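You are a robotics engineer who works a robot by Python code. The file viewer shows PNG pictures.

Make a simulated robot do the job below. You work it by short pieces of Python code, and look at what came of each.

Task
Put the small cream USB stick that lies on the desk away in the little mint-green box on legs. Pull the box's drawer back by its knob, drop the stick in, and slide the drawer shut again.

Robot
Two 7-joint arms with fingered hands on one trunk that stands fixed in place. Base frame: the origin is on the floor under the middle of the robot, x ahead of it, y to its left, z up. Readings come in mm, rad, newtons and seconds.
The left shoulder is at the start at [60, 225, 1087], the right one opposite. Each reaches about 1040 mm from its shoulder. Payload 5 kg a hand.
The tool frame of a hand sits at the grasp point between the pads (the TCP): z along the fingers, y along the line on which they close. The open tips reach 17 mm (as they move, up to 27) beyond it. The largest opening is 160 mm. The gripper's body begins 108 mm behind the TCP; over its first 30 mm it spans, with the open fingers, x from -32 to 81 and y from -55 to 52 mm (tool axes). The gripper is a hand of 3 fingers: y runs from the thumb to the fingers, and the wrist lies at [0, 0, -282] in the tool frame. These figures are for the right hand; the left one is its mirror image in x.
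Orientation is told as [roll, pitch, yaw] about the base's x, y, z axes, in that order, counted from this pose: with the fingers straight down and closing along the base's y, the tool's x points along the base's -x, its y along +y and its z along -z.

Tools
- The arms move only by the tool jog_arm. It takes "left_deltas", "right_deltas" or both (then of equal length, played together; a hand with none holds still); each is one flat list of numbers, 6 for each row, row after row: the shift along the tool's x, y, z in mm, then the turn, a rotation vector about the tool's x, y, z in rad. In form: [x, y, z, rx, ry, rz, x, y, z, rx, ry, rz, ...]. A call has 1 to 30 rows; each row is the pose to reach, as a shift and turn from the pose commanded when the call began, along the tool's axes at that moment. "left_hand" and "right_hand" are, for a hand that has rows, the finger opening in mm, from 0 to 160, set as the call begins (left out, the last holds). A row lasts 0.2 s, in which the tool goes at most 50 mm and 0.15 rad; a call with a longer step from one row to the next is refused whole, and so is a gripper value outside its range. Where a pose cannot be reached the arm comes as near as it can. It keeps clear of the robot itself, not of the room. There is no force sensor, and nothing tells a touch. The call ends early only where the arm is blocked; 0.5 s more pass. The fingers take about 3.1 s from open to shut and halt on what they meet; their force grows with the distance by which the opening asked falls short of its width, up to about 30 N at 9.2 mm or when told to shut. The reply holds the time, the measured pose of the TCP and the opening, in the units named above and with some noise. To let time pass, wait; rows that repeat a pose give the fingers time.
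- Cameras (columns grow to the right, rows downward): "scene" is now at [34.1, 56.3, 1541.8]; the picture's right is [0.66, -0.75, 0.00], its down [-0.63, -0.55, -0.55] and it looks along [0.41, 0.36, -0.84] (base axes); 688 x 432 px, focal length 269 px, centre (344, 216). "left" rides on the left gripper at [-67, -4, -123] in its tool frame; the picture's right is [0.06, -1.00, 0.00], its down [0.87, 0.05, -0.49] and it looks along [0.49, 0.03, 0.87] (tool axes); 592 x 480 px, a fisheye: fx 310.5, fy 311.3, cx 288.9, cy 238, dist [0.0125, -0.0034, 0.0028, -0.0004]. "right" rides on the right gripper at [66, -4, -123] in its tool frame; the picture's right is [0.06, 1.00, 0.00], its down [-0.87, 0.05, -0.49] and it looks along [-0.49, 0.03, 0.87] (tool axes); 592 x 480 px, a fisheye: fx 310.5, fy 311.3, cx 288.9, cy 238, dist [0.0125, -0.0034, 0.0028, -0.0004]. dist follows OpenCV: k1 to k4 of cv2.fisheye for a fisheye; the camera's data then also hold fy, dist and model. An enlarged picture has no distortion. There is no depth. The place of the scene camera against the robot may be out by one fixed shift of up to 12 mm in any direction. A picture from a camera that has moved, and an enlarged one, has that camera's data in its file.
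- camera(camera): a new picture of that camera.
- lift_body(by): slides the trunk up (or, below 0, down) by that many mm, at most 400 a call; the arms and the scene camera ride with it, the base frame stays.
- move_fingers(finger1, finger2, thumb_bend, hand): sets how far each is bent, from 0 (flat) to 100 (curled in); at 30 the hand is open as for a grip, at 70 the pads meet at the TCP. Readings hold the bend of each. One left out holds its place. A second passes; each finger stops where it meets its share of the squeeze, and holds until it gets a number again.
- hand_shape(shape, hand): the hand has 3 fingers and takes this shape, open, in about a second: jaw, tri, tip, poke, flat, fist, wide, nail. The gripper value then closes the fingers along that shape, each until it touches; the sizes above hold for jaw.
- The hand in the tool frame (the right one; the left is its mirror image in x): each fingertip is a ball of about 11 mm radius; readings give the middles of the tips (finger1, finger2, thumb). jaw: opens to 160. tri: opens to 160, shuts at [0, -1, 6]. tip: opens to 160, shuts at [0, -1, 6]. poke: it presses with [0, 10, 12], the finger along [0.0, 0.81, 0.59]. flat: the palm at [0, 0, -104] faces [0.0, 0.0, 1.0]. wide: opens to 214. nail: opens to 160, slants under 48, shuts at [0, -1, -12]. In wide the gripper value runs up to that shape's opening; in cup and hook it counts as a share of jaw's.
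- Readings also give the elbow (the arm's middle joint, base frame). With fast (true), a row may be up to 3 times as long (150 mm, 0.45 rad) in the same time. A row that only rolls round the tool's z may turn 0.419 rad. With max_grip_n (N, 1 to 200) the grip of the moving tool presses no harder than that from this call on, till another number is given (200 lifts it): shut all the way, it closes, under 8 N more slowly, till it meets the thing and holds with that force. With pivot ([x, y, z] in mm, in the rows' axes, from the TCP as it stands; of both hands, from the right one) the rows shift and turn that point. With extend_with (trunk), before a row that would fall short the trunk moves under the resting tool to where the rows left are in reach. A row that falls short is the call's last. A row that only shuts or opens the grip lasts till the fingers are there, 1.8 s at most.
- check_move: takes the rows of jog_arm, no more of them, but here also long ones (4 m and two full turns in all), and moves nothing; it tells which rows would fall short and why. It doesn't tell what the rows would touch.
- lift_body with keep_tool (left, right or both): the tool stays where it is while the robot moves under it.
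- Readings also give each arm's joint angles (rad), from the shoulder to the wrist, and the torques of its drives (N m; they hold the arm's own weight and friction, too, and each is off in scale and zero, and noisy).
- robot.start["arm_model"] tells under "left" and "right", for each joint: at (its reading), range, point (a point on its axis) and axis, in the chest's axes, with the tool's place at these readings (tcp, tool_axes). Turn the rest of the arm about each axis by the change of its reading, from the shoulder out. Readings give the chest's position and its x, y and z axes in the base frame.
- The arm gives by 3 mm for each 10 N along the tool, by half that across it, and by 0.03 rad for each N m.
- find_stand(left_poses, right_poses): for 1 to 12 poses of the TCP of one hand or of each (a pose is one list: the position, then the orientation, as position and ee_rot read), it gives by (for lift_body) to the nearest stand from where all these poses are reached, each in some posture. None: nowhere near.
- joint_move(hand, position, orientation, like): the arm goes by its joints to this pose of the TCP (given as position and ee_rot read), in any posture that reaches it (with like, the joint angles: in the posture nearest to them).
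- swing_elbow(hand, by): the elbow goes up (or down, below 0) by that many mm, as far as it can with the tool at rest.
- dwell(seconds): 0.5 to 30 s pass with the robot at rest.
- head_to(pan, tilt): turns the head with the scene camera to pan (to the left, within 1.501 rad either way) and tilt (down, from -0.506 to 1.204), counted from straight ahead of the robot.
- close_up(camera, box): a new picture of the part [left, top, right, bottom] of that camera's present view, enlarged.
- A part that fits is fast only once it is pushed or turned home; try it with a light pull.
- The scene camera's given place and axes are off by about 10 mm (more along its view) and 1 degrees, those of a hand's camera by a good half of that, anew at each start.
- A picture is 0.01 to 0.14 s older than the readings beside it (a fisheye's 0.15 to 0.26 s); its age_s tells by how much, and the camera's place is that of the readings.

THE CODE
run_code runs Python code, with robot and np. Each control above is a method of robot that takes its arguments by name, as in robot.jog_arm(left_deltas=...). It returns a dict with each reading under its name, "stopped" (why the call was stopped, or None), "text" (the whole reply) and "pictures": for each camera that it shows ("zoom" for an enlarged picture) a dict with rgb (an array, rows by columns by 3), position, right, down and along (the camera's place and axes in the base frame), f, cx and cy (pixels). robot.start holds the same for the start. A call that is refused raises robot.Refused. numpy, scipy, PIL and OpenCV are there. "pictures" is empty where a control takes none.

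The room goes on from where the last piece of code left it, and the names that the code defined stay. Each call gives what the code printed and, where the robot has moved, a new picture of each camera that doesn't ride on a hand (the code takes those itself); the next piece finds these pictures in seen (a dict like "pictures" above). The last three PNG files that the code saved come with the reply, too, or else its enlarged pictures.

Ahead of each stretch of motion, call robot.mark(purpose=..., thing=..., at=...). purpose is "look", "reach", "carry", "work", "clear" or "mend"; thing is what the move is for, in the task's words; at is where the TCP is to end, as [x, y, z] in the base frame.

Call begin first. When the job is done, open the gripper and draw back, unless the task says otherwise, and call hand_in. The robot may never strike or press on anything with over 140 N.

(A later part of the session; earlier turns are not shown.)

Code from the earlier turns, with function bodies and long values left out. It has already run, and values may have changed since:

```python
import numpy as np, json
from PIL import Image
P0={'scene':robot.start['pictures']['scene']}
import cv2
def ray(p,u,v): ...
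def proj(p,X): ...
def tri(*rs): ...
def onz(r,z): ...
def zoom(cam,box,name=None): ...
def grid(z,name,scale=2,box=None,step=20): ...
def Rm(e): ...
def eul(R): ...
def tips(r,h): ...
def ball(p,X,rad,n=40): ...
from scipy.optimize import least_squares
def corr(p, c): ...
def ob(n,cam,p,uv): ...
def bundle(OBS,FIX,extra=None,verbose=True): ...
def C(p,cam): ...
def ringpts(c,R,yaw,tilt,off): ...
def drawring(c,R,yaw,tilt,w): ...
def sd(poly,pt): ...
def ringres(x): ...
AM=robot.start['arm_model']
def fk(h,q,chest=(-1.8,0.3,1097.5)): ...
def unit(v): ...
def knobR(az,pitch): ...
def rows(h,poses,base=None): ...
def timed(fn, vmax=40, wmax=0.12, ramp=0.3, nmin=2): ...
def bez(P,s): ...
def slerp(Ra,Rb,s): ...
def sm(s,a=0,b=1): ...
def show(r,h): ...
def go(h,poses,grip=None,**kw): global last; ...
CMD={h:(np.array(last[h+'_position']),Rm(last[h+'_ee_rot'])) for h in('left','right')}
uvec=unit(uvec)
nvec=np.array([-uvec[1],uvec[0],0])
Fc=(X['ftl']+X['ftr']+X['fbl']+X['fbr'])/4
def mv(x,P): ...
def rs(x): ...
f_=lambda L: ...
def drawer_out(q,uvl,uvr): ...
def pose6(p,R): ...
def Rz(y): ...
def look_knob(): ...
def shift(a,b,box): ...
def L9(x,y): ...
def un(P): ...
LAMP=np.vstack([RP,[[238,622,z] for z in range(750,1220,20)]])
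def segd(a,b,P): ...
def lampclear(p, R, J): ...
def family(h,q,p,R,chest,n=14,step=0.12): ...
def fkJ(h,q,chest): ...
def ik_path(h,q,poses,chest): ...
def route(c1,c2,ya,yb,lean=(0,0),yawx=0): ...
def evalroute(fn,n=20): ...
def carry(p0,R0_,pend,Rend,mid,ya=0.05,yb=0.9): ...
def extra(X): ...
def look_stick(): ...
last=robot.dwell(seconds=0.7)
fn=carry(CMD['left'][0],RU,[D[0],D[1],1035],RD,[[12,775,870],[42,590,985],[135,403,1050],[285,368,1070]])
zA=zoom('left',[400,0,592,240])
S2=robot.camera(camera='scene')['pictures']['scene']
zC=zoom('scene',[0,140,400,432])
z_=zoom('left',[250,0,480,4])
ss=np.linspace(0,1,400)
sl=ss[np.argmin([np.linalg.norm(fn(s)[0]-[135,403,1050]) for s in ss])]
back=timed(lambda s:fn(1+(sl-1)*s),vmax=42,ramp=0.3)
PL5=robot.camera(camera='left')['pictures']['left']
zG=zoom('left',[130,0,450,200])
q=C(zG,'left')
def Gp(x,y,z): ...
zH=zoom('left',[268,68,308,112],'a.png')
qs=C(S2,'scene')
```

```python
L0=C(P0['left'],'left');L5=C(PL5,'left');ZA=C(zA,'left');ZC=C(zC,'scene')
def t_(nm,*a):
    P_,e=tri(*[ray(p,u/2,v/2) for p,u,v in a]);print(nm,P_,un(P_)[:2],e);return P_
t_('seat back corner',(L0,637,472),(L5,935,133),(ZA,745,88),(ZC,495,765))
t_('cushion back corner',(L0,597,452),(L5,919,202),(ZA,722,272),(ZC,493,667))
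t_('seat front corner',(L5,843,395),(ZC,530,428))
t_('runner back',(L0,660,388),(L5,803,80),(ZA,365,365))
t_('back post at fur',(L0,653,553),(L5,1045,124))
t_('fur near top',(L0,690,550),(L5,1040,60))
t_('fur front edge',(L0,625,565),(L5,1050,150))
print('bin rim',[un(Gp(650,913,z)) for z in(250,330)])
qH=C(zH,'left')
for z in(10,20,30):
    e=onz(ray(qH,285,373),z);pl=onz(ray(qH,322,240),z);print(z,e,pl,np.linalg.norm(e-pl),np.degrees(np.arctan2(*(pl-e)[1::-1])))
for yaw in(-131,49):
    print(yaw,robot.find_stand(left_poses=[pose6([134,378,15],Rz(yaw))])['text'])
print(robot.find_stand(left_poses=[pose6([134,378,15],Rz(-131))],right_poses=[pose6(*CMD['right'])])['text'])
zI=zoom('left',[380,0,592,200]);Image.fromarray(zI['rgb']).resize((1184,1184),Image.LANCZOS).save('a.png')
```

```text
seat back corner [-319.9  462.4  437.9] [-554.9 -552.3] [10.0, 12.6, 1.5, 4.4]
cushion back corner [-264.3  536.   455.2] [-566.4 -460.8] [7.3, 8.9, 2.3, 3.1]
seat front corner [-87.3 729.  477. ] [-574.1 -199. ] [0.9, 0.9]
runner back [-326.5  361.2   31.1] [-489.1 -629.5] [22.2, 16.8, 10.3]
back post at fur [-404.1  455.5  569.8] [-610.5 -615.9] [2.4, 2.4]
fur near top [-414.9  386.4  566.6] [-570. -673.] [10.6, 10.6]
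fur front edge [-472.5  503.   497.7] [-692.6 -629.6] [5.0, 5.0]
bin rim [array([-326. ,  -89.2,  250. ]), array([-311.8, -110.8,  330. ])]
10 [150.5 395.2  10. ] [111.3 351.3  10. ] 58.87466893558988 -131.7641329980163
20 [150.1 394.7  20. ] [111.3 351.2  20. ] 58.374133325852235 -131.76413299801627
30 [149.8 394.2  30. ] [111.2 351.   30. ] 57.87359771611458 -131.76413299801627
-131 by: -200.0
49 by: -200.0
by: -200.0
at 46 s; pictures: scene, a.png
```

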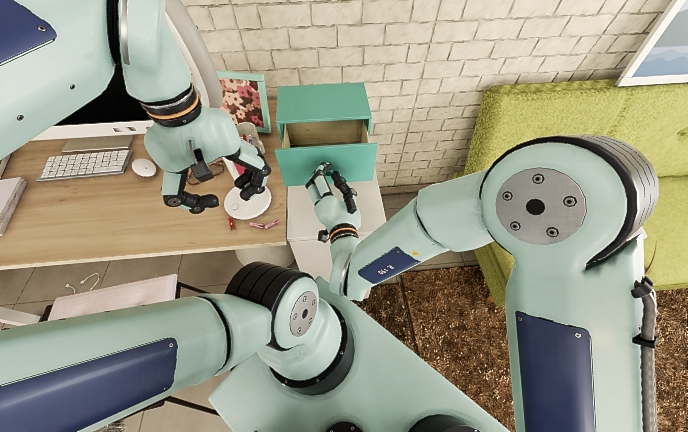

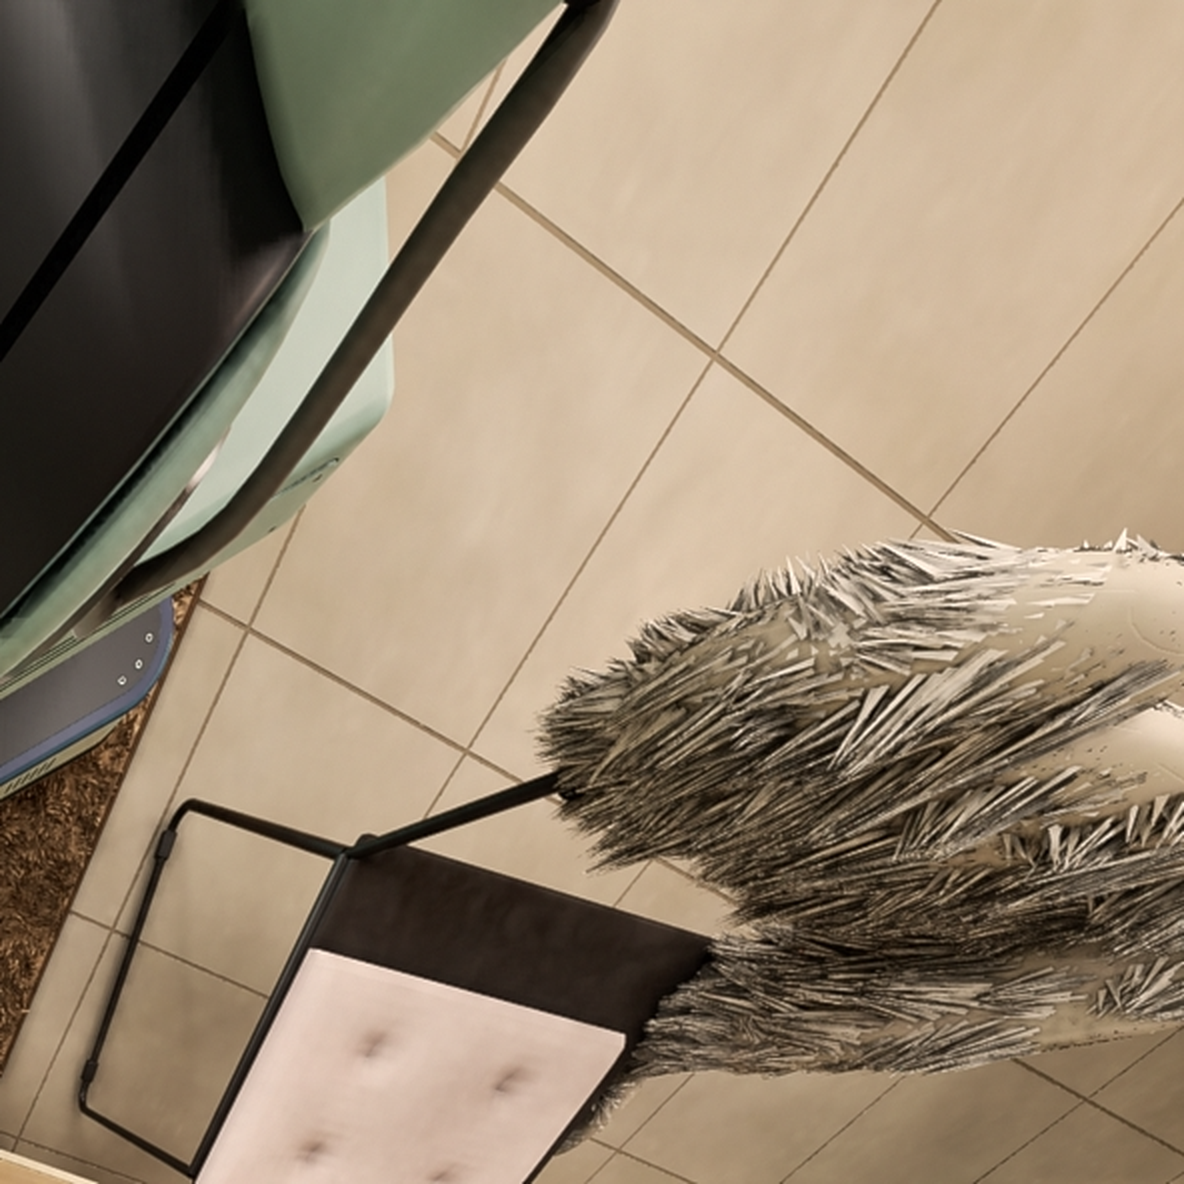

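```python
UN=np.array([uvec,nvec,[0,0,1.]]);O_=np.array([Fc[0],Fc[1],0])
BOX={'desk':([-1600,-220,715],[-140,450,750]),'cab':([-133,-209,0],[182,300,735]),'seat':([-1000,-565,380],[-548,-170,495]),'back':([-1000,-780,380],[-555,-545,900]),
     'chairleg':([-580,-650,0],[-485,-150,60]),'chairleg2':([-600,-650,0],[-500,-540,400]),'chairleg3':([-600,-210,0],[-545,-150,400]),'bin':([-430,-115,0],[-170,200,340]),
     'mbox':([-128,-100,730],[128,175,995]),'deskstuff':([-350,-175,740],[-140,300,765]),'cup':([-290,30,740],[-160,300,910])}
def sdbox(P,lo,hi):
    d=np.maximum(np.array(lo)-P,P-np.array(hi));return np.linalg.norm(np.maximum(d,0),axis=1)+np.minimum(d.max(1),0)
def spheres(q,ch):
    p,R,J,_=fkJ('left',q,ch);a3=unit(J[2]-J[1]);S_=[];lab=[]
    def seg(a,b,r,n,l):
        for t in np.linspace(0,1,n): S_.append(np.r_[a+(b-a)*t,r]);lab.append(l)
    seg(J[1]+a3*120,J[1]+a3*370,68,6,'upper');seg(J[3],J[3],82,1,'elbow');seg(J[4],J[5],50,6,'fore');seg(J[5],J[5],62,1,'wrist')
    T=lambda v:p+R@np.array(v,float)
    seg(T([0,0,-240]),T([0,0,-140]),50,3,'hand');seg(T([-67,-4,-132]),T([-55,0,-160]),25,2,'cam')
    for sy in(-1,1): seg(T([0,sy*38,-115]),T([0,sy*42,-45]),32,3,'fing');seg(T([0,sy*25,-22]),T([0,sy*25,-22]),30,1,'tip')
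    return np.array(S_),lab,p,R,J
def clearance(q,ch,det=False,selfc=True):
    S_,lab,p,R,J=spheres(q,ch);P=(S_[:,:3]-O_)@UN.T;D_={}
    for k,(lo,hi) in BOX.items(): D_[k]=sdbox(P,lo,hi)-S_[:,3]
    D_['lamp']=np.linalg.norm(S_[:,None,:3]-LAMP[None],axis=2).min(1)-S_[:,3]-14
    if selfc:
        top=ch[2]-170
        D_['chest']=sdbox(S_[:,:3],[-127,-254,top-190],[184,254,top])-S_[:,3]+15
        D_['base']=sdbox(S_[:,:3],[-250,-230,0],[262,230,265])-S_[:,3]+15
        m=np.array([l not in('upper',) for l in lab]);a,b=J[0],J[1];t=np.clip((S_[:,:3]-a)@(b-a)/((b-a)@(b-a)),0,1)
        D_['shoulder']=np.where(m,np.linalg.norm(a+t[:,None]*(b-a)-S_[:,:3],axis=1)-75-S_[:,3]+15,999)
    if det: return {k:(round(v.min()),lab[v.argmin()]) for k,v in D_.items() if v.min()<det}
    return np.array([v for v in D_.values()])
LO,HI=np.array(AM['left']['range']).T
def ik_rand(p,R,ch,n=150,seed=0):
    rng=np.random.default_rng(seed);out=[]
    for _ in range(n):
        q=rng.uniform(LO,HI)
        for it in range(60):
            P,Rr,JJ,J=fkJ('left',q,ch);e=np.r_[(p-P)/300,cv2.Rodrigues(R@Rr.T)[0].ravel()]
            if np.linalg.norm(e)<2e-3: out.append(q);break
            st=J.T@np.linalg.solve(J@J.T+1e-3*np.eye(6),e);st*=min(1,0.5/np.abs(st).max());q=np.clip(q+st,LO,HI)
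    return out
Sg=np.array([134.,377,18]);RS=Rz(-131.8)
for dz in(-200,-250,-300,-375):
    ch_=np.array([0.6,0.1,997.2+dz]);sol=ik_rand(Sg,RS,ch_,200)
    sc=sorted([(clearance(q,ch_).min(),i) for i,q in enumerate(sol)],reverse=True)
    print('trunk',dz,len(sol))
    for br in(1,-1):
        for c,i in [x for x in sc if np.sign(sol[x[1]][1])==br][:3]:
            print('  ',round(c),np.round(sol[i],2).tolist(),fkJ('left',sol[i],ch_)[2][3],clearance(sol[i],ch_,60))
```

```text
trunk -200 52
   33 [1.77, 1.72, 0.35, 1.83, 0.59, -0.92, -2.66] [ -5.2 555.1 574.1] {'desk': (41, 'upper'), 'cab': (33, 'wrist')}
   33 [2.02, 1.84, 0.55, 1.83, 0.68, -1.06, -3.0] [-87.2 505.3 546.7] {'cab': (33, 'wrist'), 'seat': (58, 'elbow')}
   33 [2.02, 1.84, 0.55, 1.83, 0.68, -1.06, -3.0] [-87.2 505.2 546.7] {'cab': (33, 'wrist'), 'seat': (58, 'elbow')}
trunk -250 47
   34 [1.92, 1.68, 0.47, 1.99, 0.68, -1.08, -2.78] [-56.7 552.8 542.8] {'cab': (34, 'wrist'), 'seat': (46, 'elbow')}
   34 [1.75, 1.61, 0.34, 1.99, 0.6, -0.99, -2.56] [  2.2 578.6 561.3] {'desk': (44, 'upper'), 'cab': (34, 'wrist')}
   29 [2.1, 1.79, 0.6, 1.99, 0.74, -1.18, -3.0] [-113.6  508.4  518.3] {'cab': (33, 'wrist'), 'seat': (29, 'elbow')}
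trunk -300 49
   34 [1.76, 1.52, 0.36, 2.15, 0.64, -1.06, -2.52] [ -2.  594.1 546.2] {'desk': (59, 'upper'), 'cab': (34, 'wrist'), 'seat': (57, 'elbow')}
   25 [1.55, 1.46, 0.19, 2.15, 0.52, -0.97, -2.24] [ 76.7 606.1 565.4] {'desk': (25, 'upper'), 'cab': (34, 'wrist')}
   12 [2.05, 1.67, 0.58, 2.15, 0.77, -1.23, -2.87] [-104.7  540.2  506.5] {'cab': (33, 'wrist'), 'seat': (12, 'elbow')}
trunk -375 47
   34 [1.35, 1.28, 0.05, 2.36, 0.43, -0.98, -1.95] [148.9 614.3 564. ] {'desk': (39, 'upper'), 'cab': (34, 'wrist')}
   34 [1.53, 1.3, 0.2, 2.36, 0.56, -1.03, -2.18] [ 84.7 621.7 552.8] {'desk': (50, 'upper'), 'cab': (34, 'wrist')}
   33 [1.74, 1.36, 0.37, 2.36, 0.69, -1.13, -2.43] [  7.8 614.7 532. ] {'cab': (33, 'wrist'), 'seat': (45, 'elbow')}
at 46 s; pictures: none, as the robot has not moved
```

```python
import time
from scipy.sparse import lil_matrix
def ik_q1(p,R,ch,q0,q1):
    def r(q):
        P,Rr,_,_=fkJ('left',q,ch);return np.r_[(p-P)/100,cv2.Rodrigues(R@Rr.T)[0].ravel()*3,(q[0]-q1)*0.3]
    return least_squares(r,np.clip(q0,LO+1e-3,HI-1e-3),bounds=(LO,HI)).x
chH=np.array([0.6,0.1,997.2]);DZ=220;chL=chH-[0,0,DZ]
qg=np.array([1.92,1.75,0.47,1.9,0.66,-1.05,-2.85])
for q1 in(1.8,1.9,1.97):
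    q_=ik_q1(Sg,RS,chL,qg,q1);print(np.round(q_,2).tolist(),fkJ('left',q_,chL)[2][3],clearance(q_,chL,80))
print()
for P_,yaw in(([100,385,120],-131.8),([90,390,120],-120),([80,395,140],-115)):
  for q1 in(1.95,2.05,2.15):
    q_=ik_q1(np.array(P_,float),Rz(yaw),chL,qg,q1)
    cl=[clearance(q_,chL+[0,0,d]).min() for d in range(0,DZ+1,20)];k=int(np.argmin(cl))
    print(P_,yaw,np.round(q_,2).tolist(),fkJ('left',q_,chL)[2][3],round(min(cl)),clearance(q_,chL+[0,0,20*k],60))
```

```text
[1.8, 1.69, 0.37, 1.89, 0.61, -0.97, -2.67] [-15.2 560.2 565.3] {'desk': (51, 'upper'), 'cab': (33, 'wrist'), 'seat': (78, 'elbow')}
[1.9, 1.73, 0.45, 1.89, 0.65, -1.02, -2.8] [-49.7 543.4 554.6] {'cab': (33, 'wrist'), 'seat': (61, 'elbow'), 'chest': (79, 'upper')}
[1.97, 1.77, 0.5, 1.89, 0.67, -1.06, -2.9] [-72.6 528.4 546.3] {'cab': (33, 'wrist'), 'seat': (52, 'elbow'), 'chest': (74, 'upper')}

[100, 385, 120] -131.8 [1.95, 1.49, 0.42, 2.22, 0.64, -1.09, -2.68] [-74.  580.7 642.1] -6 {'desk': (-6, 'elbow')}
[100, 385, 120] -131.8 [2.05, 1.54, 0.49, 2.22, 0.7, -1.14, -2.81] [-108.6  560.6  629.8] 33 {'desk': (33, 'elbow')}
[100, 385, 120] -131.8 [2.15, 1.6, 0.57, 2.22, 0.74, -1.2, -2.93] [-141.1  535.1  615.5] 58 {'seat': (58, 'elbow')}
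[90, 390, 120] -120 [1.95, 1.47, 0.39, 2.21, 0.61, -1.05, -2.47] [-75.  583.3 650.3] -7 {'desk': (-7, 'elbow')}
[90, 390, 120] -120 [2.05, 1.52, 0.47, 2.21, 0.67, -1.1, -2.6] [-109.5  564.   639. ] 31 {'desk': (31, 'elbow')}
[90, 390, 120] -120 [2.15, 1.57, 0.55, 2.21, 0.72, -1.16, -2.72] [-142.3  539.3  625.6] 65 {}
[80, 395, 140] -115 [1.95, 1.41, 0.37, 2.26, 0.59, -1.03, -2.35] [-75.1 590.9 674.6] -12 {'desk': (-12, 'elbow')}
[80, 395, 140] -115 [2.05, 1.45, 0.45, 2.26, 0.65, -1.08, -2.48] [-109.9  572.8  664. ] 25 {'desk': (25, 'elbow')}
[80, 395, 140] -115 [2.15, 1.5, 0.53, 2.26, 0.71, -1.14, -2.61] [-143.4  549.6  651. ] 62 {}
at 46 s; pictures: none, as the robot has not moved
```

```python
DZ=200;chL=chH-[0,0,DZ]
qB=ik_q1(np.array([95,388,125.]),Rz(-122),chL,qg,2.12)
print(np.round(qB,2).tolist(),[round(clearance(qB,chL+[0,0,d]).min()) for d in range(0,DZ+1,25)])
ps=[(np.array([95,388,125.])*(1-s)+Sg*s,slerp(Rz(-122),RS,s)) for s in np.linspace(0.1,1,10)]
for q_,J in ik_path('left',qB,ps,chL)[2::3]+ik_path('left',qB,ps,chL)[-1:]: print(np.round(q_,2).tolist(),J[3],clearance(q_,chL,70))
def node(q,ch,margin):
    S_,lab,p,R,J=spheres(q,ch);c=clearance(q,ch)
    h=np.maximum(0,margin-c);Jc=fkJ('left',q,ch)[3];v=np.linalg.svd(Jc)[2][-1]
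    return np.r_[np.sqrt((h**2).sum(0)+1e-9)/25,R[:2,2]*0.5],v,p
def optpath(Q0,ch,margin=60,wn=0,iters=40,wp=1/400):
    N=len(Q0);cache={}
    def nd(q):
        k=q.tobytes()
        if k not in cache: cache[k]=node(q,ch,margin)
        return cache[k]
    def res(x):
        Q=np.vstack([Q0[0],x.reshape(-1,7),Q0[-1]]);Nn=[nd(q) for q in Q];out=[]
        for i in range(1,N):
            dq=Q[i]-Q[i-1];v=Nn[i][1]*np.sign(Nn[i][1]@Nn[i-1][1])+Nn[i-1][1];v=v/np.linalg.norm(v);v=v*np.sign(v[0]+1e-9)
            acc=(Q[i+1]-2*Q[i]+Q[i-1]) if i<N-1 else np.zeros(7)
            out.append(np.r_[dq,acc*2,(Nn[i][2]-Nn[i-1][2])*wp,wn*(v@dq),Nn[i][0]])
        return np.concatenate(out)
    x0=np.clip(Q0[1:-1],LO+0.06,HI-0.06).ravel();m=len(res(x0))//(N-1)
    Sp=lil_matrix((m*(N-1),len(x0)))
    for i in range(1,N):
        for j in(i-1,i,i+1):
            if 1<=j<=N-2: Sp[(i-1)*m:i*m,(j-1)*7:j*7]=1
    s=least_squares(res,x0,jac_sparsity=Sp,bounds=(np.tile(LO+0.05,N-2),np.tile(HI-0.05,N-2)),max_nfev=iters,diff_step=1e-4)
    return np.vstack([Q0[0],s.x.reshape(-1,7),Q0[-1]]),s.cost
def report(Q,ch,step=1):
    for i,q_ in enumerate(Q):
        if i%step and i!=len(Q)-1: continue
        p,R,J,Jc=fkJ('left',q_,ch);v=np.linalg.svd(Jc)[2][-1]
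        print(i,np.round(q_,2).tolist(),'tcp',p.round(),'rpy',np.degrees(eul(R)).round(),'el',J[3].round(),'null',round(abs(v@(q_-Q[max(i-1,0)])),2),clearance(q_,ch,55))
qA=np.array(last['left_joint angles'])
t0=time.time();Q,c=optpath(np.linspace(qA,qB,22),chH,iters=40);print(c,time.time()-t0);report(Q,chH)
```

```text
[2.12, 1.6, 0.53, 2.17, 0.71, -1.15, -2.74] [68, 68, 66, 63, 63, 63, 67, 68, 65]
[2.07, 1.66, 0.52, 2.07, 0.69, -1.12, -2.78] [-112.3  537.6  609.1] {'cab': (57, 'wrist'), 'seat': (63, 'elbow')}
[2.02, 1.72, 0.5, 1.97, 0.67, -1.08, -2.83] [-91.8 533.4 585.6] {'cab': (47, 'wrist'), 'seat': (58, 'elbow')}
[1.96, 1.77, 0.49, 1.86, 0.66, -1.03, -2.88] [-70.1 527.4 563.5] {'cab': (37, 'wrist'), 'seat': (62, 'elbow')}
[1.94, 1.79, 0.49, 1.83, 0.65, -1.01, -2.9] [-62.5 524.9 556.4] {'cab': (34, 'wrist'), 'seat': (65, 'elbow')}
35.451863134325 29.030171155929565
0 [0.3, -0.8, -0.08, 2.29, -0.97, 1.84, -1.32] tcp [ 135.  402. 1049.] rpy [   0.    0. -110.] el [-191.  259. 1310.] null 0.0 {}
1 [0.32, -0.71, 0.05, 2.32, -0.87, 1.76, -1.48] tcp [ 174.  373. 1040.] rpy [  -2.   -0. -129.] el [-159.  269. 1332.] null 0.16 {}
2 [0.35, -0.57, 0.13, 2.32, -0.82, 1.67, -1.65] tcp [ 209.  362. 1024.] rpy [  -4.   -3. -146.] el [-112.  283. 1356.] null 0.15 {}
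3 [0.41, -0.43, 0.19, 2.31, -0.83, 1.61, -1.83] tcp [ 232.  366. 1000.] rpy [  -5.   -8. -161.] el [ -59.  300. 1374.] null 0.12 {}
4 [0.48, -0.31, 0.24, 2.31, -0.91, 1.61, -2.0] tcp [230. 388. 975.] rpy [  -7.  -16. -173.] el [ -11.  315. 1383.] null 0.09 {}
5 [0.57, -0.23, 0.3, 2.35, -1.06, 1.68, -2.11] tcp [197. 412. 958.] rpy [ -10.  -27. -179.] el [  21.  325. 1385.] null 0.08 {}
6 [0.67, -0.18, 0.41, 2.36, -1.18, 1.76, -2.09] tcp [187. 429. 961.] rpy [ -16.  -33. -178.] el [  43.  331. 1385.] null 0.11 {}
7 [0.81, -0.07, 0.52, 2.33, -1.17, 1.86, -2.03] tcp [179. 417. 953.] rpy [ -15.  -39. -170.] el [  77.  353. 1379.] null 0.17 {'lamp': (53, 'fore')}
8 [1.17, 0.21, 0.34, 2.03, -1.01, 1.88, -2.0] tcp [157. 478. 887.] rpy [  -7.  -48. -135.] el [ 119.  457. 1321.] null 0.1 {'mbox': (18, 'fing'), 'lamp': (-17, 'fore')}
9 [1.42, 0.19, -0.01, 2.28, -0.65, 1.47, -2.0] tcp [ 32. 402. 827.] rpy [  -2.  -52. -108.] el [  77.  462. 1322.] null 0.15 {'lamp': (51, 'wrist')}
10 [1.38, 0.18, -0.04, 2.42, -0.4, 1.11, -2.04] tcp [ 71. 376. 780.] rpy [  11.  -42. -118.] el [  79.  458. 1325.] null 0.08 {}
11 [1.41, 0.25, -0.1, 2.47, -0.32, 0.83, -2.11] tcp [ 53. 384. 730.] rpy [  13.  -34. -122.] el [  78.  482. 1307.] null 0.07 {}
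12 [1.49, 0.41, -0.18, 2.48, -0.31, 0.54, -2.17] tcp [ -3. 385. 671.] rpy [  11.  -31. -125.] el [  69.  529. 1261.] null 0.06 {}
13 [1.55, 0.57, -0.19, 2.5, -0.27, 0.2, -2.21] tcp [-20. 380. 612.] rpy [  12.  -25. -132.] el [  58.  568. 1209.] null 0.05 {}
14 [1.61, 0.69, -0.16, 2.51, -0.19, -0.11, -2.24] tcp [-20. 393. 564.] rpy [   9.  -17. -136.] el [  44.  590. 1166.] null 0.08 {}
15 [1.68, 0.81, -0.12, 2.49, -0.08, -0.37, -2.29] tcp [-24. 410. 522.] rpy [   6.  -10. -137.] el [  22.  606. 1123.] null 0.11 {}
16 [1.75, 0.92, -0.04, 2.46, 0.04, -0.56, -2.35] tcp [-14. 418. 485.] rpy [   3.   -6. -137.] el [  -2.  615. 1079.] null 0.15 {}
17 [1.83, 1.05, 0.05, 2.42, 0.16, -0.71, -2.42] tcp [ -1. 414. 450.] rpy [   2.   -3. -137.] el [ -31.  616. 1032.] null 0.18 {}
18 [1.92, 1.18, 0.16, 2.39, 0.29, -0.84, -2.5] tcp [ 14. 400. 417.] rpy [   2.   -1. -134.] el [-64. 608. 984.] null 0.2 {}
19 [2.0, 1.31, 0.27, 2.33, 0.43, -0.95, -2.58] tcp [ 34. 388. 385.] rpy [   1.   -0. -131.] el [-94. 592. 933.] null 0.22 {}
20 [2.06, 1.45, 0.4, 2.26, 0.57, -1.05, -2.66] tcp [ 64. 385. 353.] rpy [   1.    0. -127.] el [-116.  570.  882.] null 0.23 {}
21 [2.12, 1.6, 0.53, 2.17, 0.71, -1.15, -2.74] tcp [ 95. 388. 325.] rpy [   0.   -0. -122.] el [-132.  540.  834.] null 0.24 {}
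at 46 s; pictures: none, as the robot has not moved
```

```python
via=[([135,402,1049],-110,0.30),([85,440,980],-110,0.35),([50,465,900],-110,0.5),([35,470,830],-110,0.8),([30,470,800],-110,1.2),([15,465,760],-110,1.6),([-10,460,690],-112,1.9),([-20,450,600],-114,2.05),([0,430,500],-117,2.1),([45,405,400],-120,2.12)]
Q0=[qA];q_=qA
for (a,ya,qa),(b,yb,qb) in zip(via[:-1],via[1:]):
    for s in(1/3,2/3,1):
        q_=ik_q1(np.array(a)*(1-s)+np.array(b)*s,Rz(ya*(1-s)+yb*s),chH,q_,qa*(1-s)+qb*s);Q0.append(q_)
Q0+=list(np.linspace(q_,qB,4)[1:]);Q0=np.array(Q0)
report(Q0,chH,2)
```

```text
0 [0.3, -0.8, -0.08, 2.29, -0.97, 1.84, -1.32] tcp [ 135.  402. 1049.] rpy [   0.    0. -110.] el [-191.  259. 1310.] null 0.0 {}
2 [0.33, -0.85, -0.24, 2.38, -1.01, 1.72, -1.35] tcp [ 102.  427. 1003.] rpy [   0.   -0. -110.] el [-205.  248. 1299.] null 0.02 {}
4 [0.4, -0.86, -0.4, 2.46, -1.04, 1.54, -1.39] tcp [ 73. 448. 953.] rpy [   0.   -0. -110.] el [-203.  235. 1302.] null 0.08 {}
6 [0.5, -0.78, -0.57, 2.53, -1.02, 1.27, -1.43] tcp [ 50. 465. 900.] rpy [   0.   -0. -110.] el [-178.  231. 1322.] null 0.1 {}
8 [0.7, -0.58, -0.65, 2.57, -0.84, 0.94, -1.55] tcp [ 39. 474. 857.] rpy [   0.   -1. -110.] el [-103.  245. 1365.] null 0.21 {}
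10 [0.93, -0.37, -0.61, 2.57, -0.56, 0.7, -1.79] tcp [ 32. 483. 825.] rpy [   1.   -2. -110.] el [ -27.  282. 1386.] null 0.25 {}
12 [1.2, -0.24, -0.45, 2.57, -0.3, 0.58, -2.03] tcp [ 28. 487. 805.] rpy [   1.   -3. -110.] el [  22.  313. 1388.] null 0.23 {}
14 [1.47, -0.12, -0.28, 2.57, -0.05, 0.48, -2.28] tcp [ 16. 488. 778.] rpy [   2.   -3. -110.] el [  49.  354. 1378.] null 0.21 {}
16 [1.7, 0.03, -0.11, 2.57, 0.2, 0.35, -2.53] tcp [  1. 488. 739.] rpy [   2.   -4. -111.] el [  50.  408. 1356.] null 0.09 {'desk': (48, 'fing')}
18 [1.9, 0.21, 0.03, 2.57, 0.67, 0.17, -2.99] tcp [-17. 483. 688.] rpy [   3.   -3. -112.] el [  23.  464. 1319.] null 0.2 {}
20 [2.0, 0.44, 0.13, 2.57, -0.36, -0.16, -1.85] tcp [-23. 472. 624.] rpy [   2.   -3. -113.] el [ -19.  521. 1259.] null 1.58 {}
22 [2.07, 0.68, 0.23, 2.57, 0.2, -0.46, -2.31] tcp [-16. 452. 561.] rpy [   1.   -1. -115.] el [ -66.  561. 1180.] null 0.23 {}
24 [2.1, 0.94, 0.31, 2.54, 0.39, -0.76, -2.41] tcp [  0. 430. 500.] rpy [  -0.    0. -117.] el [-104.  582. 1086.] null 0.11 {}
26 [2.11, 1.2, 0.39, 2.43, 0.55, -0.94, -2.52] tcp [ 30. 413. 433.] rpy [   0.   -0. -119.] el [-126.  582.  986.] null 0.12 {}
28 [2.12, 1.41, 0.46, 2.3, 0.63, -1.06, -2.64] tcp [ 62. 402. 374.] rpy [   0.    0. -121.] el [-134.  566.  903.] null 0.09 {}
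30 [2.12, 1.6, 0.53, 2.17, 0.71, -1.15, -2.74] tcp [ 95. 388. 325.] rpy [   0.   -0. -122.] el [-132.  540.  834.] null 0.09 {}
at 46 s; pictures: none, as the robot has not moved
```

```python
via=[([135,402,1049],-110,0.30),([60,490,980],-108,0.35),([15,545,910],-106,0.6),([-5,560,860],-104,1.1),([-35,555,810],-104,1.55),([-70,530,740],-106,1.9),([-80,510,640],-110,2.05),([-55,480,520],-114,2.1),([15,430,410],-118,2.12)]
Q0=[qA];q_=qA
for (a,ya,qa),(b,yb,qb) in zip(via[:-1],via[1:]):
    for s in(1/3,2/3,1):
        q_=ik_q1(np.array(a)*(1-s)+np.array(b)*s,Rz(ya*(1-s)+yb*s),chH,q_,qa*(1-s)+qb*s);Q0.append(q_)
Q0+=list(np.linspace(q_,qB,4)[1:]);Q0=np.array(Q0)
# smooth the wrist rolls through the straight-wrist point
i0,i1=12,23
for j in(4,6): Q0[i0:i1+1,j]=np.linspace(Q0[i0,j],Q0[i1,j],i1-i0+1)
HI_s=HI.copy();HI[3]=2.50;HI[0]=2.2
t0=time.time();Q1,c=optpath(Q0,chH,margin=62,iters=30);print(c,time.time()-t0);report(Q1,chH)
HI=HI_s
```

```text
0.6113998161655064 30.14780592918396
0 [0.3, -0.8, -0.08, 2.29, -0.97, 1.84, -1.32] tcp [ 135.  402. 1049.] rpy [   0.    0. -110.] el [-191.  259. 1310.] null 0.0 {}
1 [0.44, -0.8, -0.12, 2.31, -0.91, 1.75, -1.38] tcp [ 126.  416. 1036.] rpy [   1.   -0. -108.] el [-179.  229. 1321.] null 0.17 {}
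2 [0.56, -0.79, -0.15, 2.32, -0.86, 1.65, -1.44] tcp [ 117.  430. 1022.] rpy [   1.   -0. -107.] el [-160.  206. 1333.] null 0.16 {}
3 [0.69, -0.76, -0.18, 2.33, -0.8, 1.55, -1.5] tcp [ 109.  445. 1008.] rpy [   1.   -0. -105.] el [-136.  190. 1347.] null 0.16 {}
4 [0.81, -0.71, -0.2, 2.35, -0.74, 1.44, -1.57] tcp [101. 460. 992.] rpy [   1.   -0. -104.] el [-107.  184. 1361.] null 0.16 {}
5 [0.92, -0.66, -0.21, 2.36, -0.68, 1.34, -1.63] tcp [ 92. 474. 975.] rpy [   0.   -1. -103.] el [ -76.  186. 1374.] null 0.15 {}
6 [1.03, -0.59, -0.22, 2.37, -0.61, 1.24, -1.69] tcp [ 82. 488. 956.] rpy [   0.   -1. -103.] el [ -46.  195. 1384.] null 0.15 {}
7 [1.14, -0.53, -0.22, 2.37, -0.54, 1.13, -1.76] tcp [ 70. 501. 935.] rpy [  -0.   -1. -102.] el [ -18.  210. 1392.] null 0.14 {}
8 [1.24, -0.45, -0.22, 2.38, -0.47, 1.03, -1.82] tcp [ 56. 513. 913.] rpy [  -1.   -1. -101.] el [   7.  231. 1396.] null 0.14 {}
9 [1.34, -0.38, -0.21, 2.39, -0.4, 0.93, -1.88] tcp [ 38. 522. 889.] rpy [  -1.   -2. -100.] el [  27.  256. 1397.] null 0.13 {}
10 [1.44, -0.3, -0.2, 2.41, -0.34, 0.83, -1.94] tcp [ 19. 529. 864.] rpy [  -2.   -2. -100.] el [  43.  285. 1395.] null 0.13 {}
11 [1.54, -0.22, -0.18, 2.42, -0.27, 0.72, -2.0] tcp [ -3. 532. 837.] rpy [ -3.  -3. -99.] el [  52.  316. 1389.] null 0.12 {}
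12 [1.64, -0.13, -0.16, 2.43, -0.21, 0.62, -2.06] tcp [-26. 531. 808.] rpy [ -4.  -3. -99.] el [  55.  350. 1380.] null 0.11 {}
13 [1.73, -0.04, -0.13, 2.44, -0.16, 0.51, -2.12] tcp [-48. 527. 778.] rpy [  -4.   -4. -100.] el [  52.  384. 1367.] null 0.09 {}
14 [1.81, 0.06, -0.1, 2.45, -0.1, 0.4, -2.18] tcp [-67. 520. 747.] rpy [  -5.   -5. -101.] el [  42.  419. 1350.] null 0.06 {}
15 [1.87, 0.17, -0.05, 2.45, -0.04, 0.28, -2.23] tcp [-74. 518. 712.] rpy [  -4.   -6. -103.] el [  28.  452. 1328.] null 0.02 {}
16 [1.92, 0.28, 0.01, 2.45, 0.01, 0.15, -2.28] tcp [-73. 516. 676.] rpy [  -4.   -6. -106.] el [  11.  483. 1302.] null 0.03 {}
17 [1.96, 0.39, 0.06, 2.44, 0.07, 0.03, -2.32] tcp [-69. 512. 639.] rpy [  -2.   -5. -109.] el [  -9.  511. 1272.] null 0.07 {}
18 [2.0, 0.5, 0.12, 2.44, 0.13, -0.1, -2.37] tcp [-63. 505. 602.] rpy [  -1.   -4. -112.] el [ -31.  535. 1238.] null 0.08 {}
19 [2.04, 0.62, 0.16, 2.43, 0.18, -0.22, -2.41] tcp [-56. 496. 566.] rpy [  -0.   -4. -114.] el [ -54.  554. 1200.] null 0.09 {}
20 [2.07, 0.74, 0.21, 2.42, 0.24, -0.34, -2.45] tcp [-47. 484. 531.] rpy [   0.   -3. -116.] el [ -76.  568. 1159.] null 0.1 {}
21 [2.1, 0.86, 0.25, 2.4, 0.31, -0.47, -2.49] tcp [-36. 470. 497.] rpy [   1.   -2. -117.] el [ -97.  577. 1115.] null 0.1 {}
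22 [2.12, 0.99, 0.29, 2.37, 0.37, -0.58, -2.53] tcp [-22. 457. 464.] rpy [   1.   -1. -118.] el [-114.  581. 1069.] null 0.1 {}
23 [2.13, 1.11, 0.33, 2.34, 0.43, -0.7, -2.58] tcp [ -3. 444. 432.] rpy [   1.   -1. -119.] el [-127.  581. 1021.] null 0.11 {}
24 [2.13, 1.23, 0.38, 2.31, 0.5, -0.81, -2.62] tcp [ 19. 431. 402.] rpy [   1.    0. -120.] el [-134.  577.  973.] null 0.11 {}
25 [2.13, 1.35, 0.43, 2.26, 0.57, -0.92, -2.66] tcp [ 44. 418. 373.] rpy [   1.    0. -121.] el [-137.  569.  926.] null 0.12 {}
26 [2.12, 1.48, 0.48, 2.22, 0.64, -1.03, -2.7] tcp [ 69. 404. 348.] rpy [   1.    0. -121.] el [-136.  557.  879.] null 0.12 {}
27 [2.12, 1.6, 0.53, 2.17, 0.71, -1.15, -2.74] tcp [ 95. 388. 325.] rpy [   0.   -0. -122.] el [-132.  540.  834.] null 0.13 {}
at 46 s; pictures: none, as the robot has not moved
```

```python
_cl=clearance
def clearance(q,ch,det=False,selfc=True):
    S_,lab,p,R,J=spheres(q,ch);P=(S_[:,:3]-O_)@UN.T;D_={}
    for k,(lo,hi) in BOX.items(): D_[k]=sdbox(P,lo,hi)-S_[:,3]
    D_['lamp']=np.linalg.norm(S_[:,None,:3]-LAMP[None],axis=2).min(1)-S_[:,3]-14
    def cap(a,b):
        a,b=np.array(a,float),np.array(b,float);t=np.clip((S_[:,:3]-a)@(b-a)/((b-a)@(b-a)),0,1);return np.linalg.norm(a+t[:,None]*(b-a)-S_[:,:3],axis=1)
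    top=ch[2]-170
    D_['chest']=sdbox(S_[:,:3],[-127,-254,top-190],[184,254,top])-S_[:,3]+15
    D_['base']=sdbox(S_[:,:3],[-250,-230,0],[262,230,265])-S_[:,3]+15
    m=np.array([l!='upper' for l in lab])
    D_['shoulder']=np.where(m,cap(J[0],J[1])-75-S_[:,3]+15,999)
    D_['head']=cap([-20,0,ch[2]+380],[0,10,ch[2]+450])-120-S_[:,3]
    if det: return {k:(round(v.min()),lab[v.argmin()]) for k,v in D_.items() if v.min()<det}
    return np.array([v for v in D_.values()])
def segs(W,n=10): return np.vstack([W[0]]+[np.linspace(a,b,n+1)[1:] for a,b in zip(W[:-1],W[1:])])
def optvia(W,ch,margin=62,n=7,iters=40):
    lo=LO+0.06;hi=HI-0.06;hi[3]=2.47;hi[0]=2.16
    def res(x):
        Wv=np.vstack([W[0],x.reshape(-1,7),W[-1]]);Q=segs(Wv,n)
        return np.r_[np.diff(Wv,axis=0).ravel()*0.3,np.concatenate([node(q,ch,margin)[0] for q in Q[1:-1]])]
    s=least_squares(res,np.clip(W[1:-1],lo+1e-3,hi-1e-3).ravel(),bounds=(np.tile(lo,len(W)-2),np.tile(hi,len(W)-2)),max_nfev=iters,diff_step=1e-4)
    return np.vstack([W[0],s.x.reshape(-1,7),W[-1]]),s.cost
for idx in([0,13,27],[0,9,17,27]):
    Wv,c=optvia(Q1[idx],chH);Qs=segs(Wv,20);print(idx,c,'min clear',min(clearance(q_,chH).min() for q_ in Qs));report(segs(Wv,6),chH)
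    globals()['W%d'%len(idx)]=Wv
```

```text
[0, 13, 27] 2.1824616926423244 min clear 39.02710334808887
0 [0.3, -0.8, -0.08, 2.29, -0.97, 1.84, -1.32] tcp [ 135.  402. 1049.] rpy [   0.    0. -110.] el [-191.  259. 1310.] null 0.0 {}
1 [0.44, -0.7, -0.38, 2.32, -0.78, 1.78, -1.35] tcp [112. 390. 997.] rpy [  2. -20. -95.] el [-154.  259. 1336.] null 0.12 {'lamp': (47, 'wrist')}
2 [0.57, -0.59, -0.68, 2.35, -0.6, 1.72, -1.38] tcp [ 94. 376. 963.] rpy [  1. -36. -74.] el [-119.  265. 1355.] null 0.1 {}
3 [0.7, -0.48, -0.98, 2.38, -0.42, 1.66, -1.42] tcp [ 78. 373. 939.] rpy [ -6. -47. -44.] el [ -87.  273. 1369.] null 0.1 {'head': (54, 'upper')}
4 [0.83, -0.37, -1.27, 2.41, -0.24, 1.59, -1.45] tcp [ 50. 380. 918.] rpy [-15. -49. -10.] el [ -57.  285. 1377.] null 0.13 {}
5 [0.96, -0.26, -1.57, 2.44, -0.06, 1.53, -1.48] tcp [ -2. 386. 899.] rpy [-19. -44.  21.] el [ -30.  299. 1382.] null 0.18 {}
6 [1.1, -0.15, -1.87, 2.47, 0.13, 1.47, -1.52] tcp [-77. 372. 889.] rpy [-13. -36.  46.] el [  -5.  316. 1384.] null 0.17 {}
7 [1.27, 0.14, -1.47, 2.42, 0.22, 1.03, -1.72] tcp [-156.  364.  822.] rpy [-11. -10.   8.] el [  42.  426. 1346.] null 0.09 {}
8 [1.44, 0.43, -1.07, 2.37, 0.32, 0.6, -1.92] tcp [-228.  377.  748.] rpy [-25.  -3. -29.] el [  51.  524. 1267.] null 0.06 {}
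9 [1.61, 0.72, -0.67, 2.32, 0.42, 0.16, -2.13] tcp [-249.  386.  630.] rpy [-30. -14. -62.] el [  26.  591. 1162.] null 0.13 {'back': (53, 'fing')}
10 [1.78, 1.01, -0.27, 2.27, 0.51, -0.27, -2.33] tcp [-190.  368.  484.] rpy [-18. -23. -93.] el [ -24.  616. 1045.] null 0.35 {}
11 [1.95, 1.31, 0.13, 2.22, 0.61, -0.71, -2.54] tcp [-56. 351. 368.] rpy [  -4.  -15. -115.] el [-82. 597. 933.] null 0.5 {}
12 [2.12, 1.6, 0.53, 2.17, 0.71, -1.15, -2.74] tcp [ 95. 388. 325.] rpy [   0.   -0. -122.] el [-132.  540.  834.] null 0.6 {}
[0, 9, 17, 27] 0.6559097930005555 min clear 53.49559092966669
0 [0.3, -0.8, -0.08, 2.29, -0.97, 1.84, -1.32] tcp [ 135.  402. 1049.] rpy [   0.    0. -110.] el [-191.  259. 1310.] null 0.0 {}
1 [0.31, -0.81, -0.2, 2.32, -0.98, 1.75, -1.4] tcp [ 123.  426. 1025.] rpy [   1.   -0. -113.] el [-194.  259. 1307.] null 0.04 {}
2 [0.32, -0.82, -0.32, 2.35, -0.99, 1.66, -1.48] tcp [109. 446. 998.] rpy [   2.   -1. -116.] el [-198.  259. 1304.] null 0.04 {}
3 [0.33, -0.83, -0.44, 2.38, -1.01, 1.57, -1.56] tcp [ 93. 461. 971.] rpy [   4.   -1. -118.] el [-202.  259. 1301.] null 0.05 {}
4 [0.34, -0.83, -0.55, 2.41, -1.02, 1.48, -1.64] tcp [ 76. 471. 942.] rpy [   5.   -1. -121.] el [-206.  258. 1297.] null 0.05 {}
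5 [0.35, -0.84, -0.67, 2.44, -1.03, 1.39, -1.73] tcp [ 59. 476. 914.] rpy [   7.   -0. -124.] el [-210.  256. 1294.] null 0.05 {}
6 [0.36, -0.85, -0.79, 2.47, -1.04, 1.3, -1.81] tcp [ 43. 477. 886.] rpy [   8.    0. -126.] el [-215.  254. 1290.] null 0.06 {}
7 [0.59, -0.59, -0.72, 2.47, -0.93, 1.04, -1.89] tcp [ 29. 508. 872.] rpy [  -1.   -1. -129.] el [-119.  259. 1356.] null 0.41 {}
8 [0.83, -0.33, -0.65, 2.47, -0.82, 0.78, -1.97] tcp [  6. 532. 837.] rpy [  -7.   -5. -132.] el [ -26.  302. 1383.] null 0.36 {}
9 [1.07, -0.08, -0.58, 2.47, -0.71, 0.51, -2.05] tcp [-31. 540. 783.] rpy [  -9.   -9. -134.] el [  43.  374. 1371.] null 0.26 {}
10 [1.31, 0.18, -0.51, 2.47, -0.59, 0.25, -2.13] tcp [-80. 524. 717.] rpy [  -8.  -14. -136.] el [  70.  459. 1325.] null 0.03 {}
11 [1.55, 0.44, -0.45, 2.47, -0.48, -0.02, -2.21] tcp [-131.  478.  646.] rpy [  -5.  -17. -136.] el [  49.  535. 1254.] null 0.14 {}
12 [1.78, 0.7, -0.38, 2.47, -0.37, -0.28, -2.29] tcp [-171.  403.  580.] rpy [  -1.  -18. -135.] el [ -14.  582. 1169.] null 0.16 {}
13 [1.84, 0.85, -0.23, 2.42, -0.19, -0.43, -2.36] tcp [-132.  412.  517.] rpy [   0.  -12. -137.] el [ -35.  599. 1112.] null 0.2 {}
14 [1.9, 1.0, -0.08, 2.37, -0.01, -0.57, -2.44] tcp [-86. 414. 459.] rpy [   1.   -7. -137.] el [ -57.  607. 1054.] null 0.21 {}
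15 [1.95, 1.15, 0.08, 2.32, 0.17, -0.71, -2.51] tcp [-38. 411. 411.] rpy [   1.   -3. -135.] el [-79. 603. 996.] null 0.22 {}
16 [2.01, 1.3, 0.23, 2.27, 0.35, -0.86, -2.59] tcp [ 10. 405. 372.] rpy [   1.   -0. -132.] el [-99. 591. 939.] null 0.23 {}
17 [2.06, 1.45, 0.38, 2.22, 0.53, -1.0, -2.67] tcp [ 55. 398. 344.] rpy [   0.    1. -127.] el [-117.  569.  885.] null 0.25 {}
18 [2.12, 1.6, 0.53, 2.17, 0.71, -1.15, -2.74] tcp [ 95. 388. 325.] rpy [   0.   -0. -122.] el [-132.  540.  834.] null 0.26 {}
at 46 s; pictures: none, as the robot has not moved
```

```python
zk11=zoom('scene',[265,75,395,190])
robot.mark(purpose='mend',thing="the drawer's knob, let go so the trunk can sink for the fallen stick",at=[float(v) for v in CMD['right'][0]])
go('right',[CMD['right']]*6,grip=50)
zk12=zoom('scene',[265,75,395,190],'b.png');za7=zoom('right',[200,140,400,320],'a.png')
print('box',shift(zk11,zk12,(430,20,500,70)),shift(zk11,zk12,(460,140,515,180)),'drawer',shift(zk11,zk12,(480,245,535,290)))
```

```text
right t 48.2 stopped None pos [375.4, 380.7, 921.7] rot [1.428, -0.882, -0.59] gap 49.4 tips [[15.2, 35.3, 5.6], [-14.7, 35.6, 5.9], [-0.3, -36.5, 4.8]] bend [58.0, 58.0, 58.0]
  q [-0.958, 1.054, 0.264, 2.192, 0.829, -1.641, -0.829] tau [-5.03, -25.22, 3.57, -3.18, -0.84, -1.3, 0.44] elbow [262.3, 3.4, 1247.7] chest [0.6, 0.0, 997.2]
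  cmd [374.9 379.  920.6] err(tool) [-0.5  1.3  1.6] fk [376.2 380.7 912. ]
box (0.25, 0.0, 1.0) (0.0, 0.0, 1.0) drawer (0.0, 0.0, 0.99)
at 48 s; pictures: scene, b.png, a.png
```

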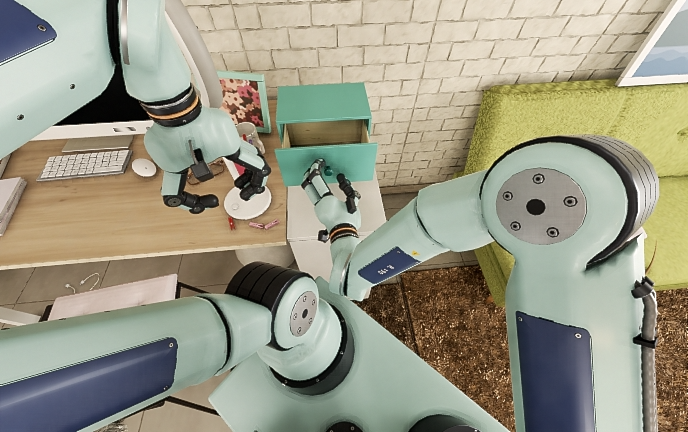

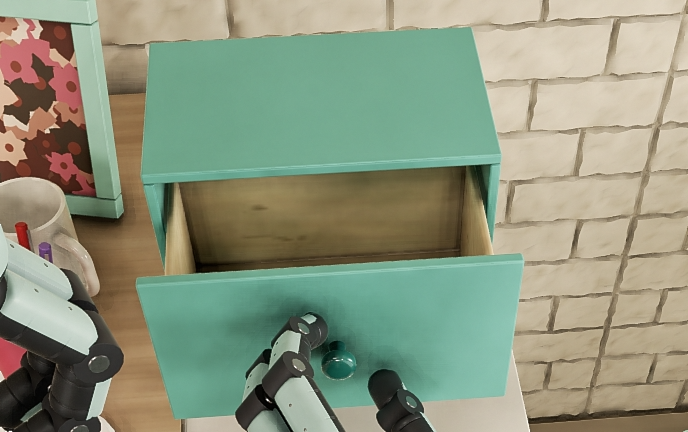

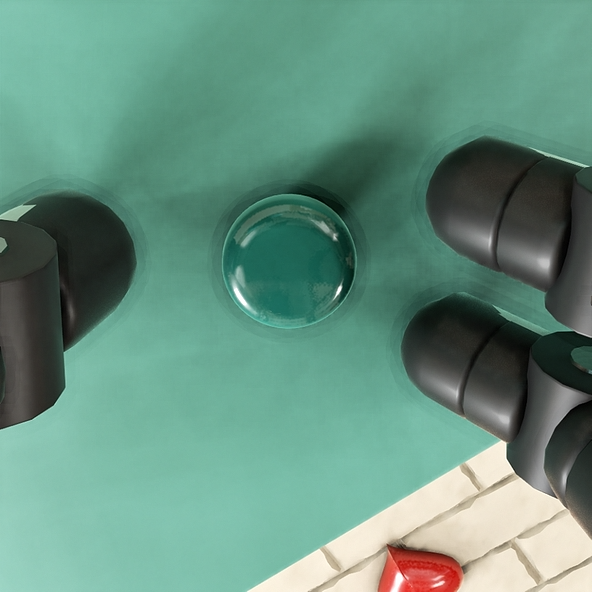

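```python
pR,RR=CMD['right']
o=ik_path('right',last['right_joint angles'],[(pR+[0,0,d],RR) for d in range(20,201,20)],chH)
print('right at low trunk',np.round(o[-1][0],2).tolist(),o[-1][1][3]-[0,0,200],o[-1][1][5]-[0,0,200])
def qpose(q,ch): P,R,_,_=fkJ('left',q,ch);return P,R
robot.mark(purpose='mend',thing='the cream USB stick, fallen on the rug: reach down to it',at=[134.,377.,18.])
qA=np.array(last['left_joint angles'])
pA,RA=CMD['left'];pA2,RA2=qpose(qA,chH)
pth=timed(lambda s:(qpose(qA+(W4[1]-qA)*s,chH)[0]+(pA-pA2)*(1-s),qpose(qA+(W4[1]-qA)*s,chH)[1]),vmax=36)
o=ik_path('left',qA,pth,chH);print(len(pth),np.round(o[-1][0],2).tolist(),np.round(W4[1],2).tolist(),min(clearance(q_,chH).min() for q_,J in o))
Qs=segs([o[-1][0],W4[2],W4[3]],20);print('rest',min(clearance(q_,chH).min() for q_ in Qs))
r=robot.check_move(left_deltas=rows('left',pth));print(r['text'])
if 'every row is in reach' in r['text']:
    go('left',pth);print(clearance(np.array(last['left_joint angles']),last['chest position'],80))
    PL6=robot.camera(camera='left')['pictures']['left'];Image.fromarray(PL6['rgb']).resize((1184,960),Image.LANCZOS).save('a.png')
```

```text
right at low trunk [-0.99, 0.61, 0.33, 2.12, 0.91, -1.1, -1.26] [ 194.2 -118.5 1161.9] [194.5 164.1 946.1]
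9 [0.21, -0.97, -0.79, 2.47, -1.2, 1.46, -1.71] [0.36, -0.85, -0.79, 2.47, -1.04, 1.3, -1.81] 57.99331761228569
rest 54.85481893258924
every row is in reach
left fingertips at the last pose, as now bent (base frame): [[54.0, 449.0, 891.0], [72.0, 473.0, 890.0], [18.0, 494.0, 884.0]]
left t 50.3 stopped None pos [43.4, 476.3, 886.2] rot [0.142, 0.002, -2.204] gap 33.4 tips [[-15.0, 26.8, -12.5], [14.2, 26.3, -10.8], [0.1, -28.8, -13.5]] bend [67.0, 66.0, 52.0]
  q [0.202, -0.967, -0.794, 2.473, -1.196, 1.457, -1.705] tau [2.84, 8.56, 6.85, -5.74, 0.26, -0.09, -0.04] elbow [-254.4, 274.6, 1233.8] chest [0.6, -0.1, 997.0]
  cmd [ 43.1 476.8 885.6] err(tool) [-0.3  0.6 -0.5] fk [ 44.4 475.6 874.2]
{}
at 50 s; pictures: scene, a.png
```

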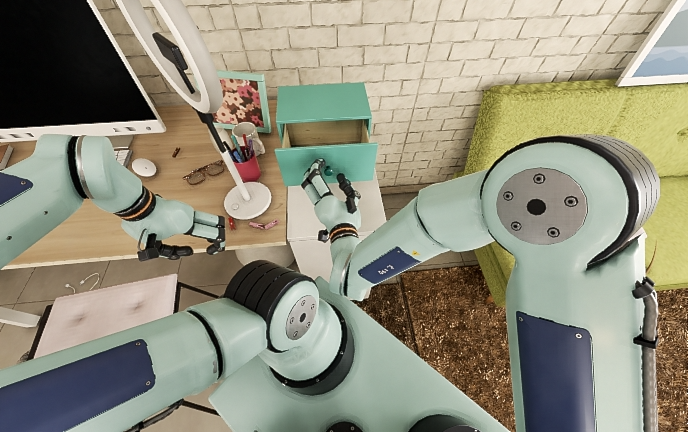

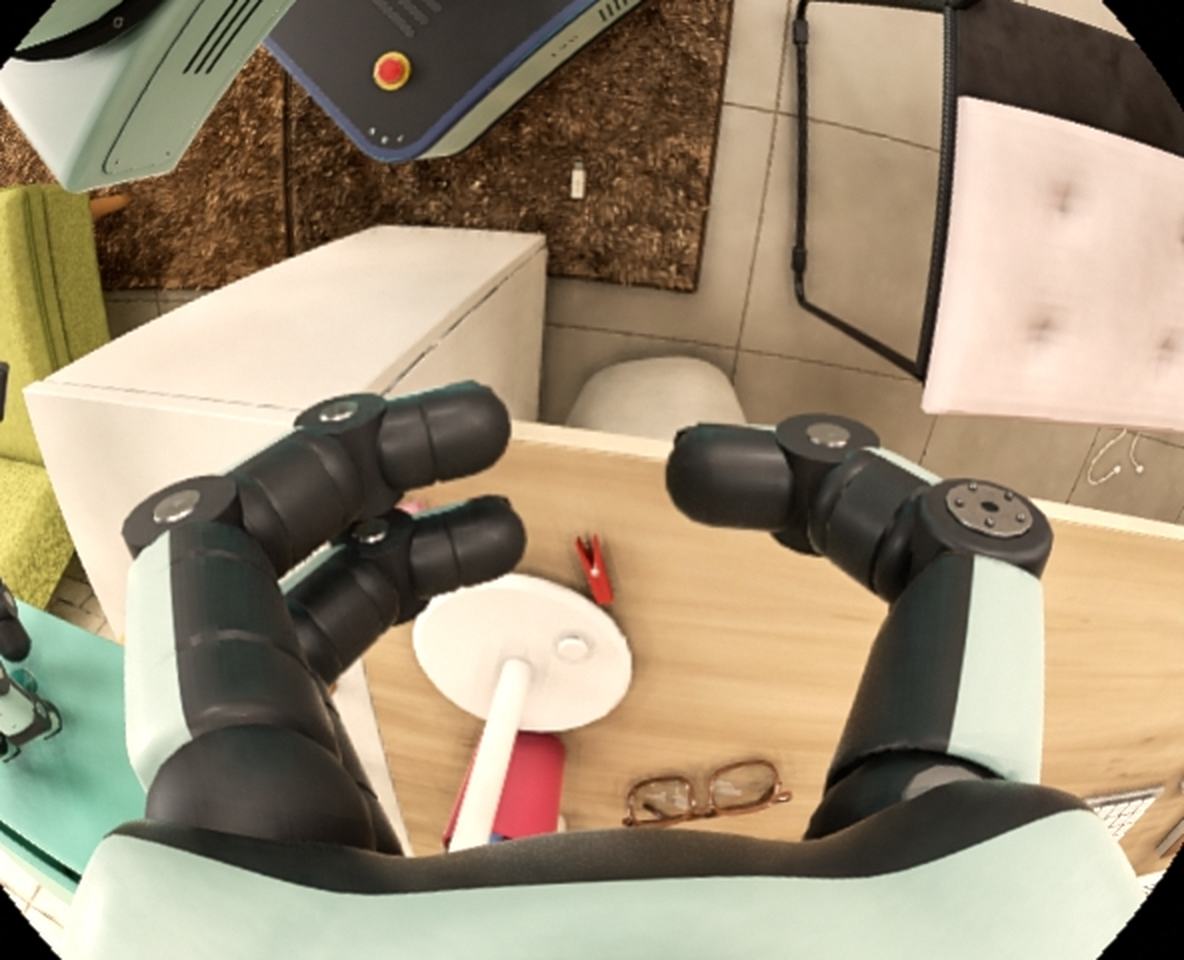

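```python
def jmove(qt,ch):
    global last
    q0=np.array(last['left_joint angles']);cl=min(clearance(q_,ch).min() for q_ in np.linspace(q0,qt,30));print('planned clearance',round(cl));assert cl>40
    P,R=qpose(qt,ch);t0=last['time']
    last=robot.joint_move(hand='left',position=[float(v) for v in P],orientation=[float(v) for v in eul(R)],like=[float(v) for v in qt])
    CMD['left']=(P,R);show(last,'left');print('wanted',np.round(qt,2).tolist(),'took',last['time']-t0,'max dq',np.abs(qt-q0).max())
    print([l for l in last['text'].split('\n') if not l.startswith(('left_','right_'))])
    print(clearance(np.array(last['left_joint angles']),last['chest position'],80))
jmove(W4[2],chH)
PL7=robot.camera(camera='left')['pictures']['left'];Image.fromarray(PL7['rgb']).resize((1184,960),Image.LANCZOS).save('a.png')
```

```text
planned clearance 55
left t 56.9 stopped None pos [-172.9, 402.3, 592.1] rot [-0.017, -0.311, -2.352] gap 33.4 tips [[-15.0, 26.8, -12.5], [14.2, 26.3, -10.8], [0.1, -28.8, -13.5]] bend [67.0, 66.0, 52.0]
  q [1.77, 0.674, -0.398, 2.484, -0.408, -0.271, -2.255] tau [1.38, -19.68, -4.26, 1.83, 0.26, 0.22, -0.08] elbow [-9.1, 579.6, 1166.9] chest [0.6, 0.1, 997.7]
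  cmd [-171.4  403.   579.5] err(tool) [ -5.3  -0.7 -11.5] fk [-170.5  402.6  578.9]
wanted [1.78, 0.7, -0.38, 2.47, -0.37, -0.28, -2.29] took 6.600000000000001 max dq 1.7396306635149181
['time: 56.9', 'trunk travel left (down, up): [-375.0, 215.0]', 'chest position: [0.6, 0.1, 997.7]', 'chest axes: [[1.0, 0.0, 0.0001], [0.0, 1.0, -0.0003], [-0.0001, 0.0003, 1.0]]', 'head pan, tilt: [0.719, 0.99]']
{}
at 57 s; pictures: scene, a.png
```

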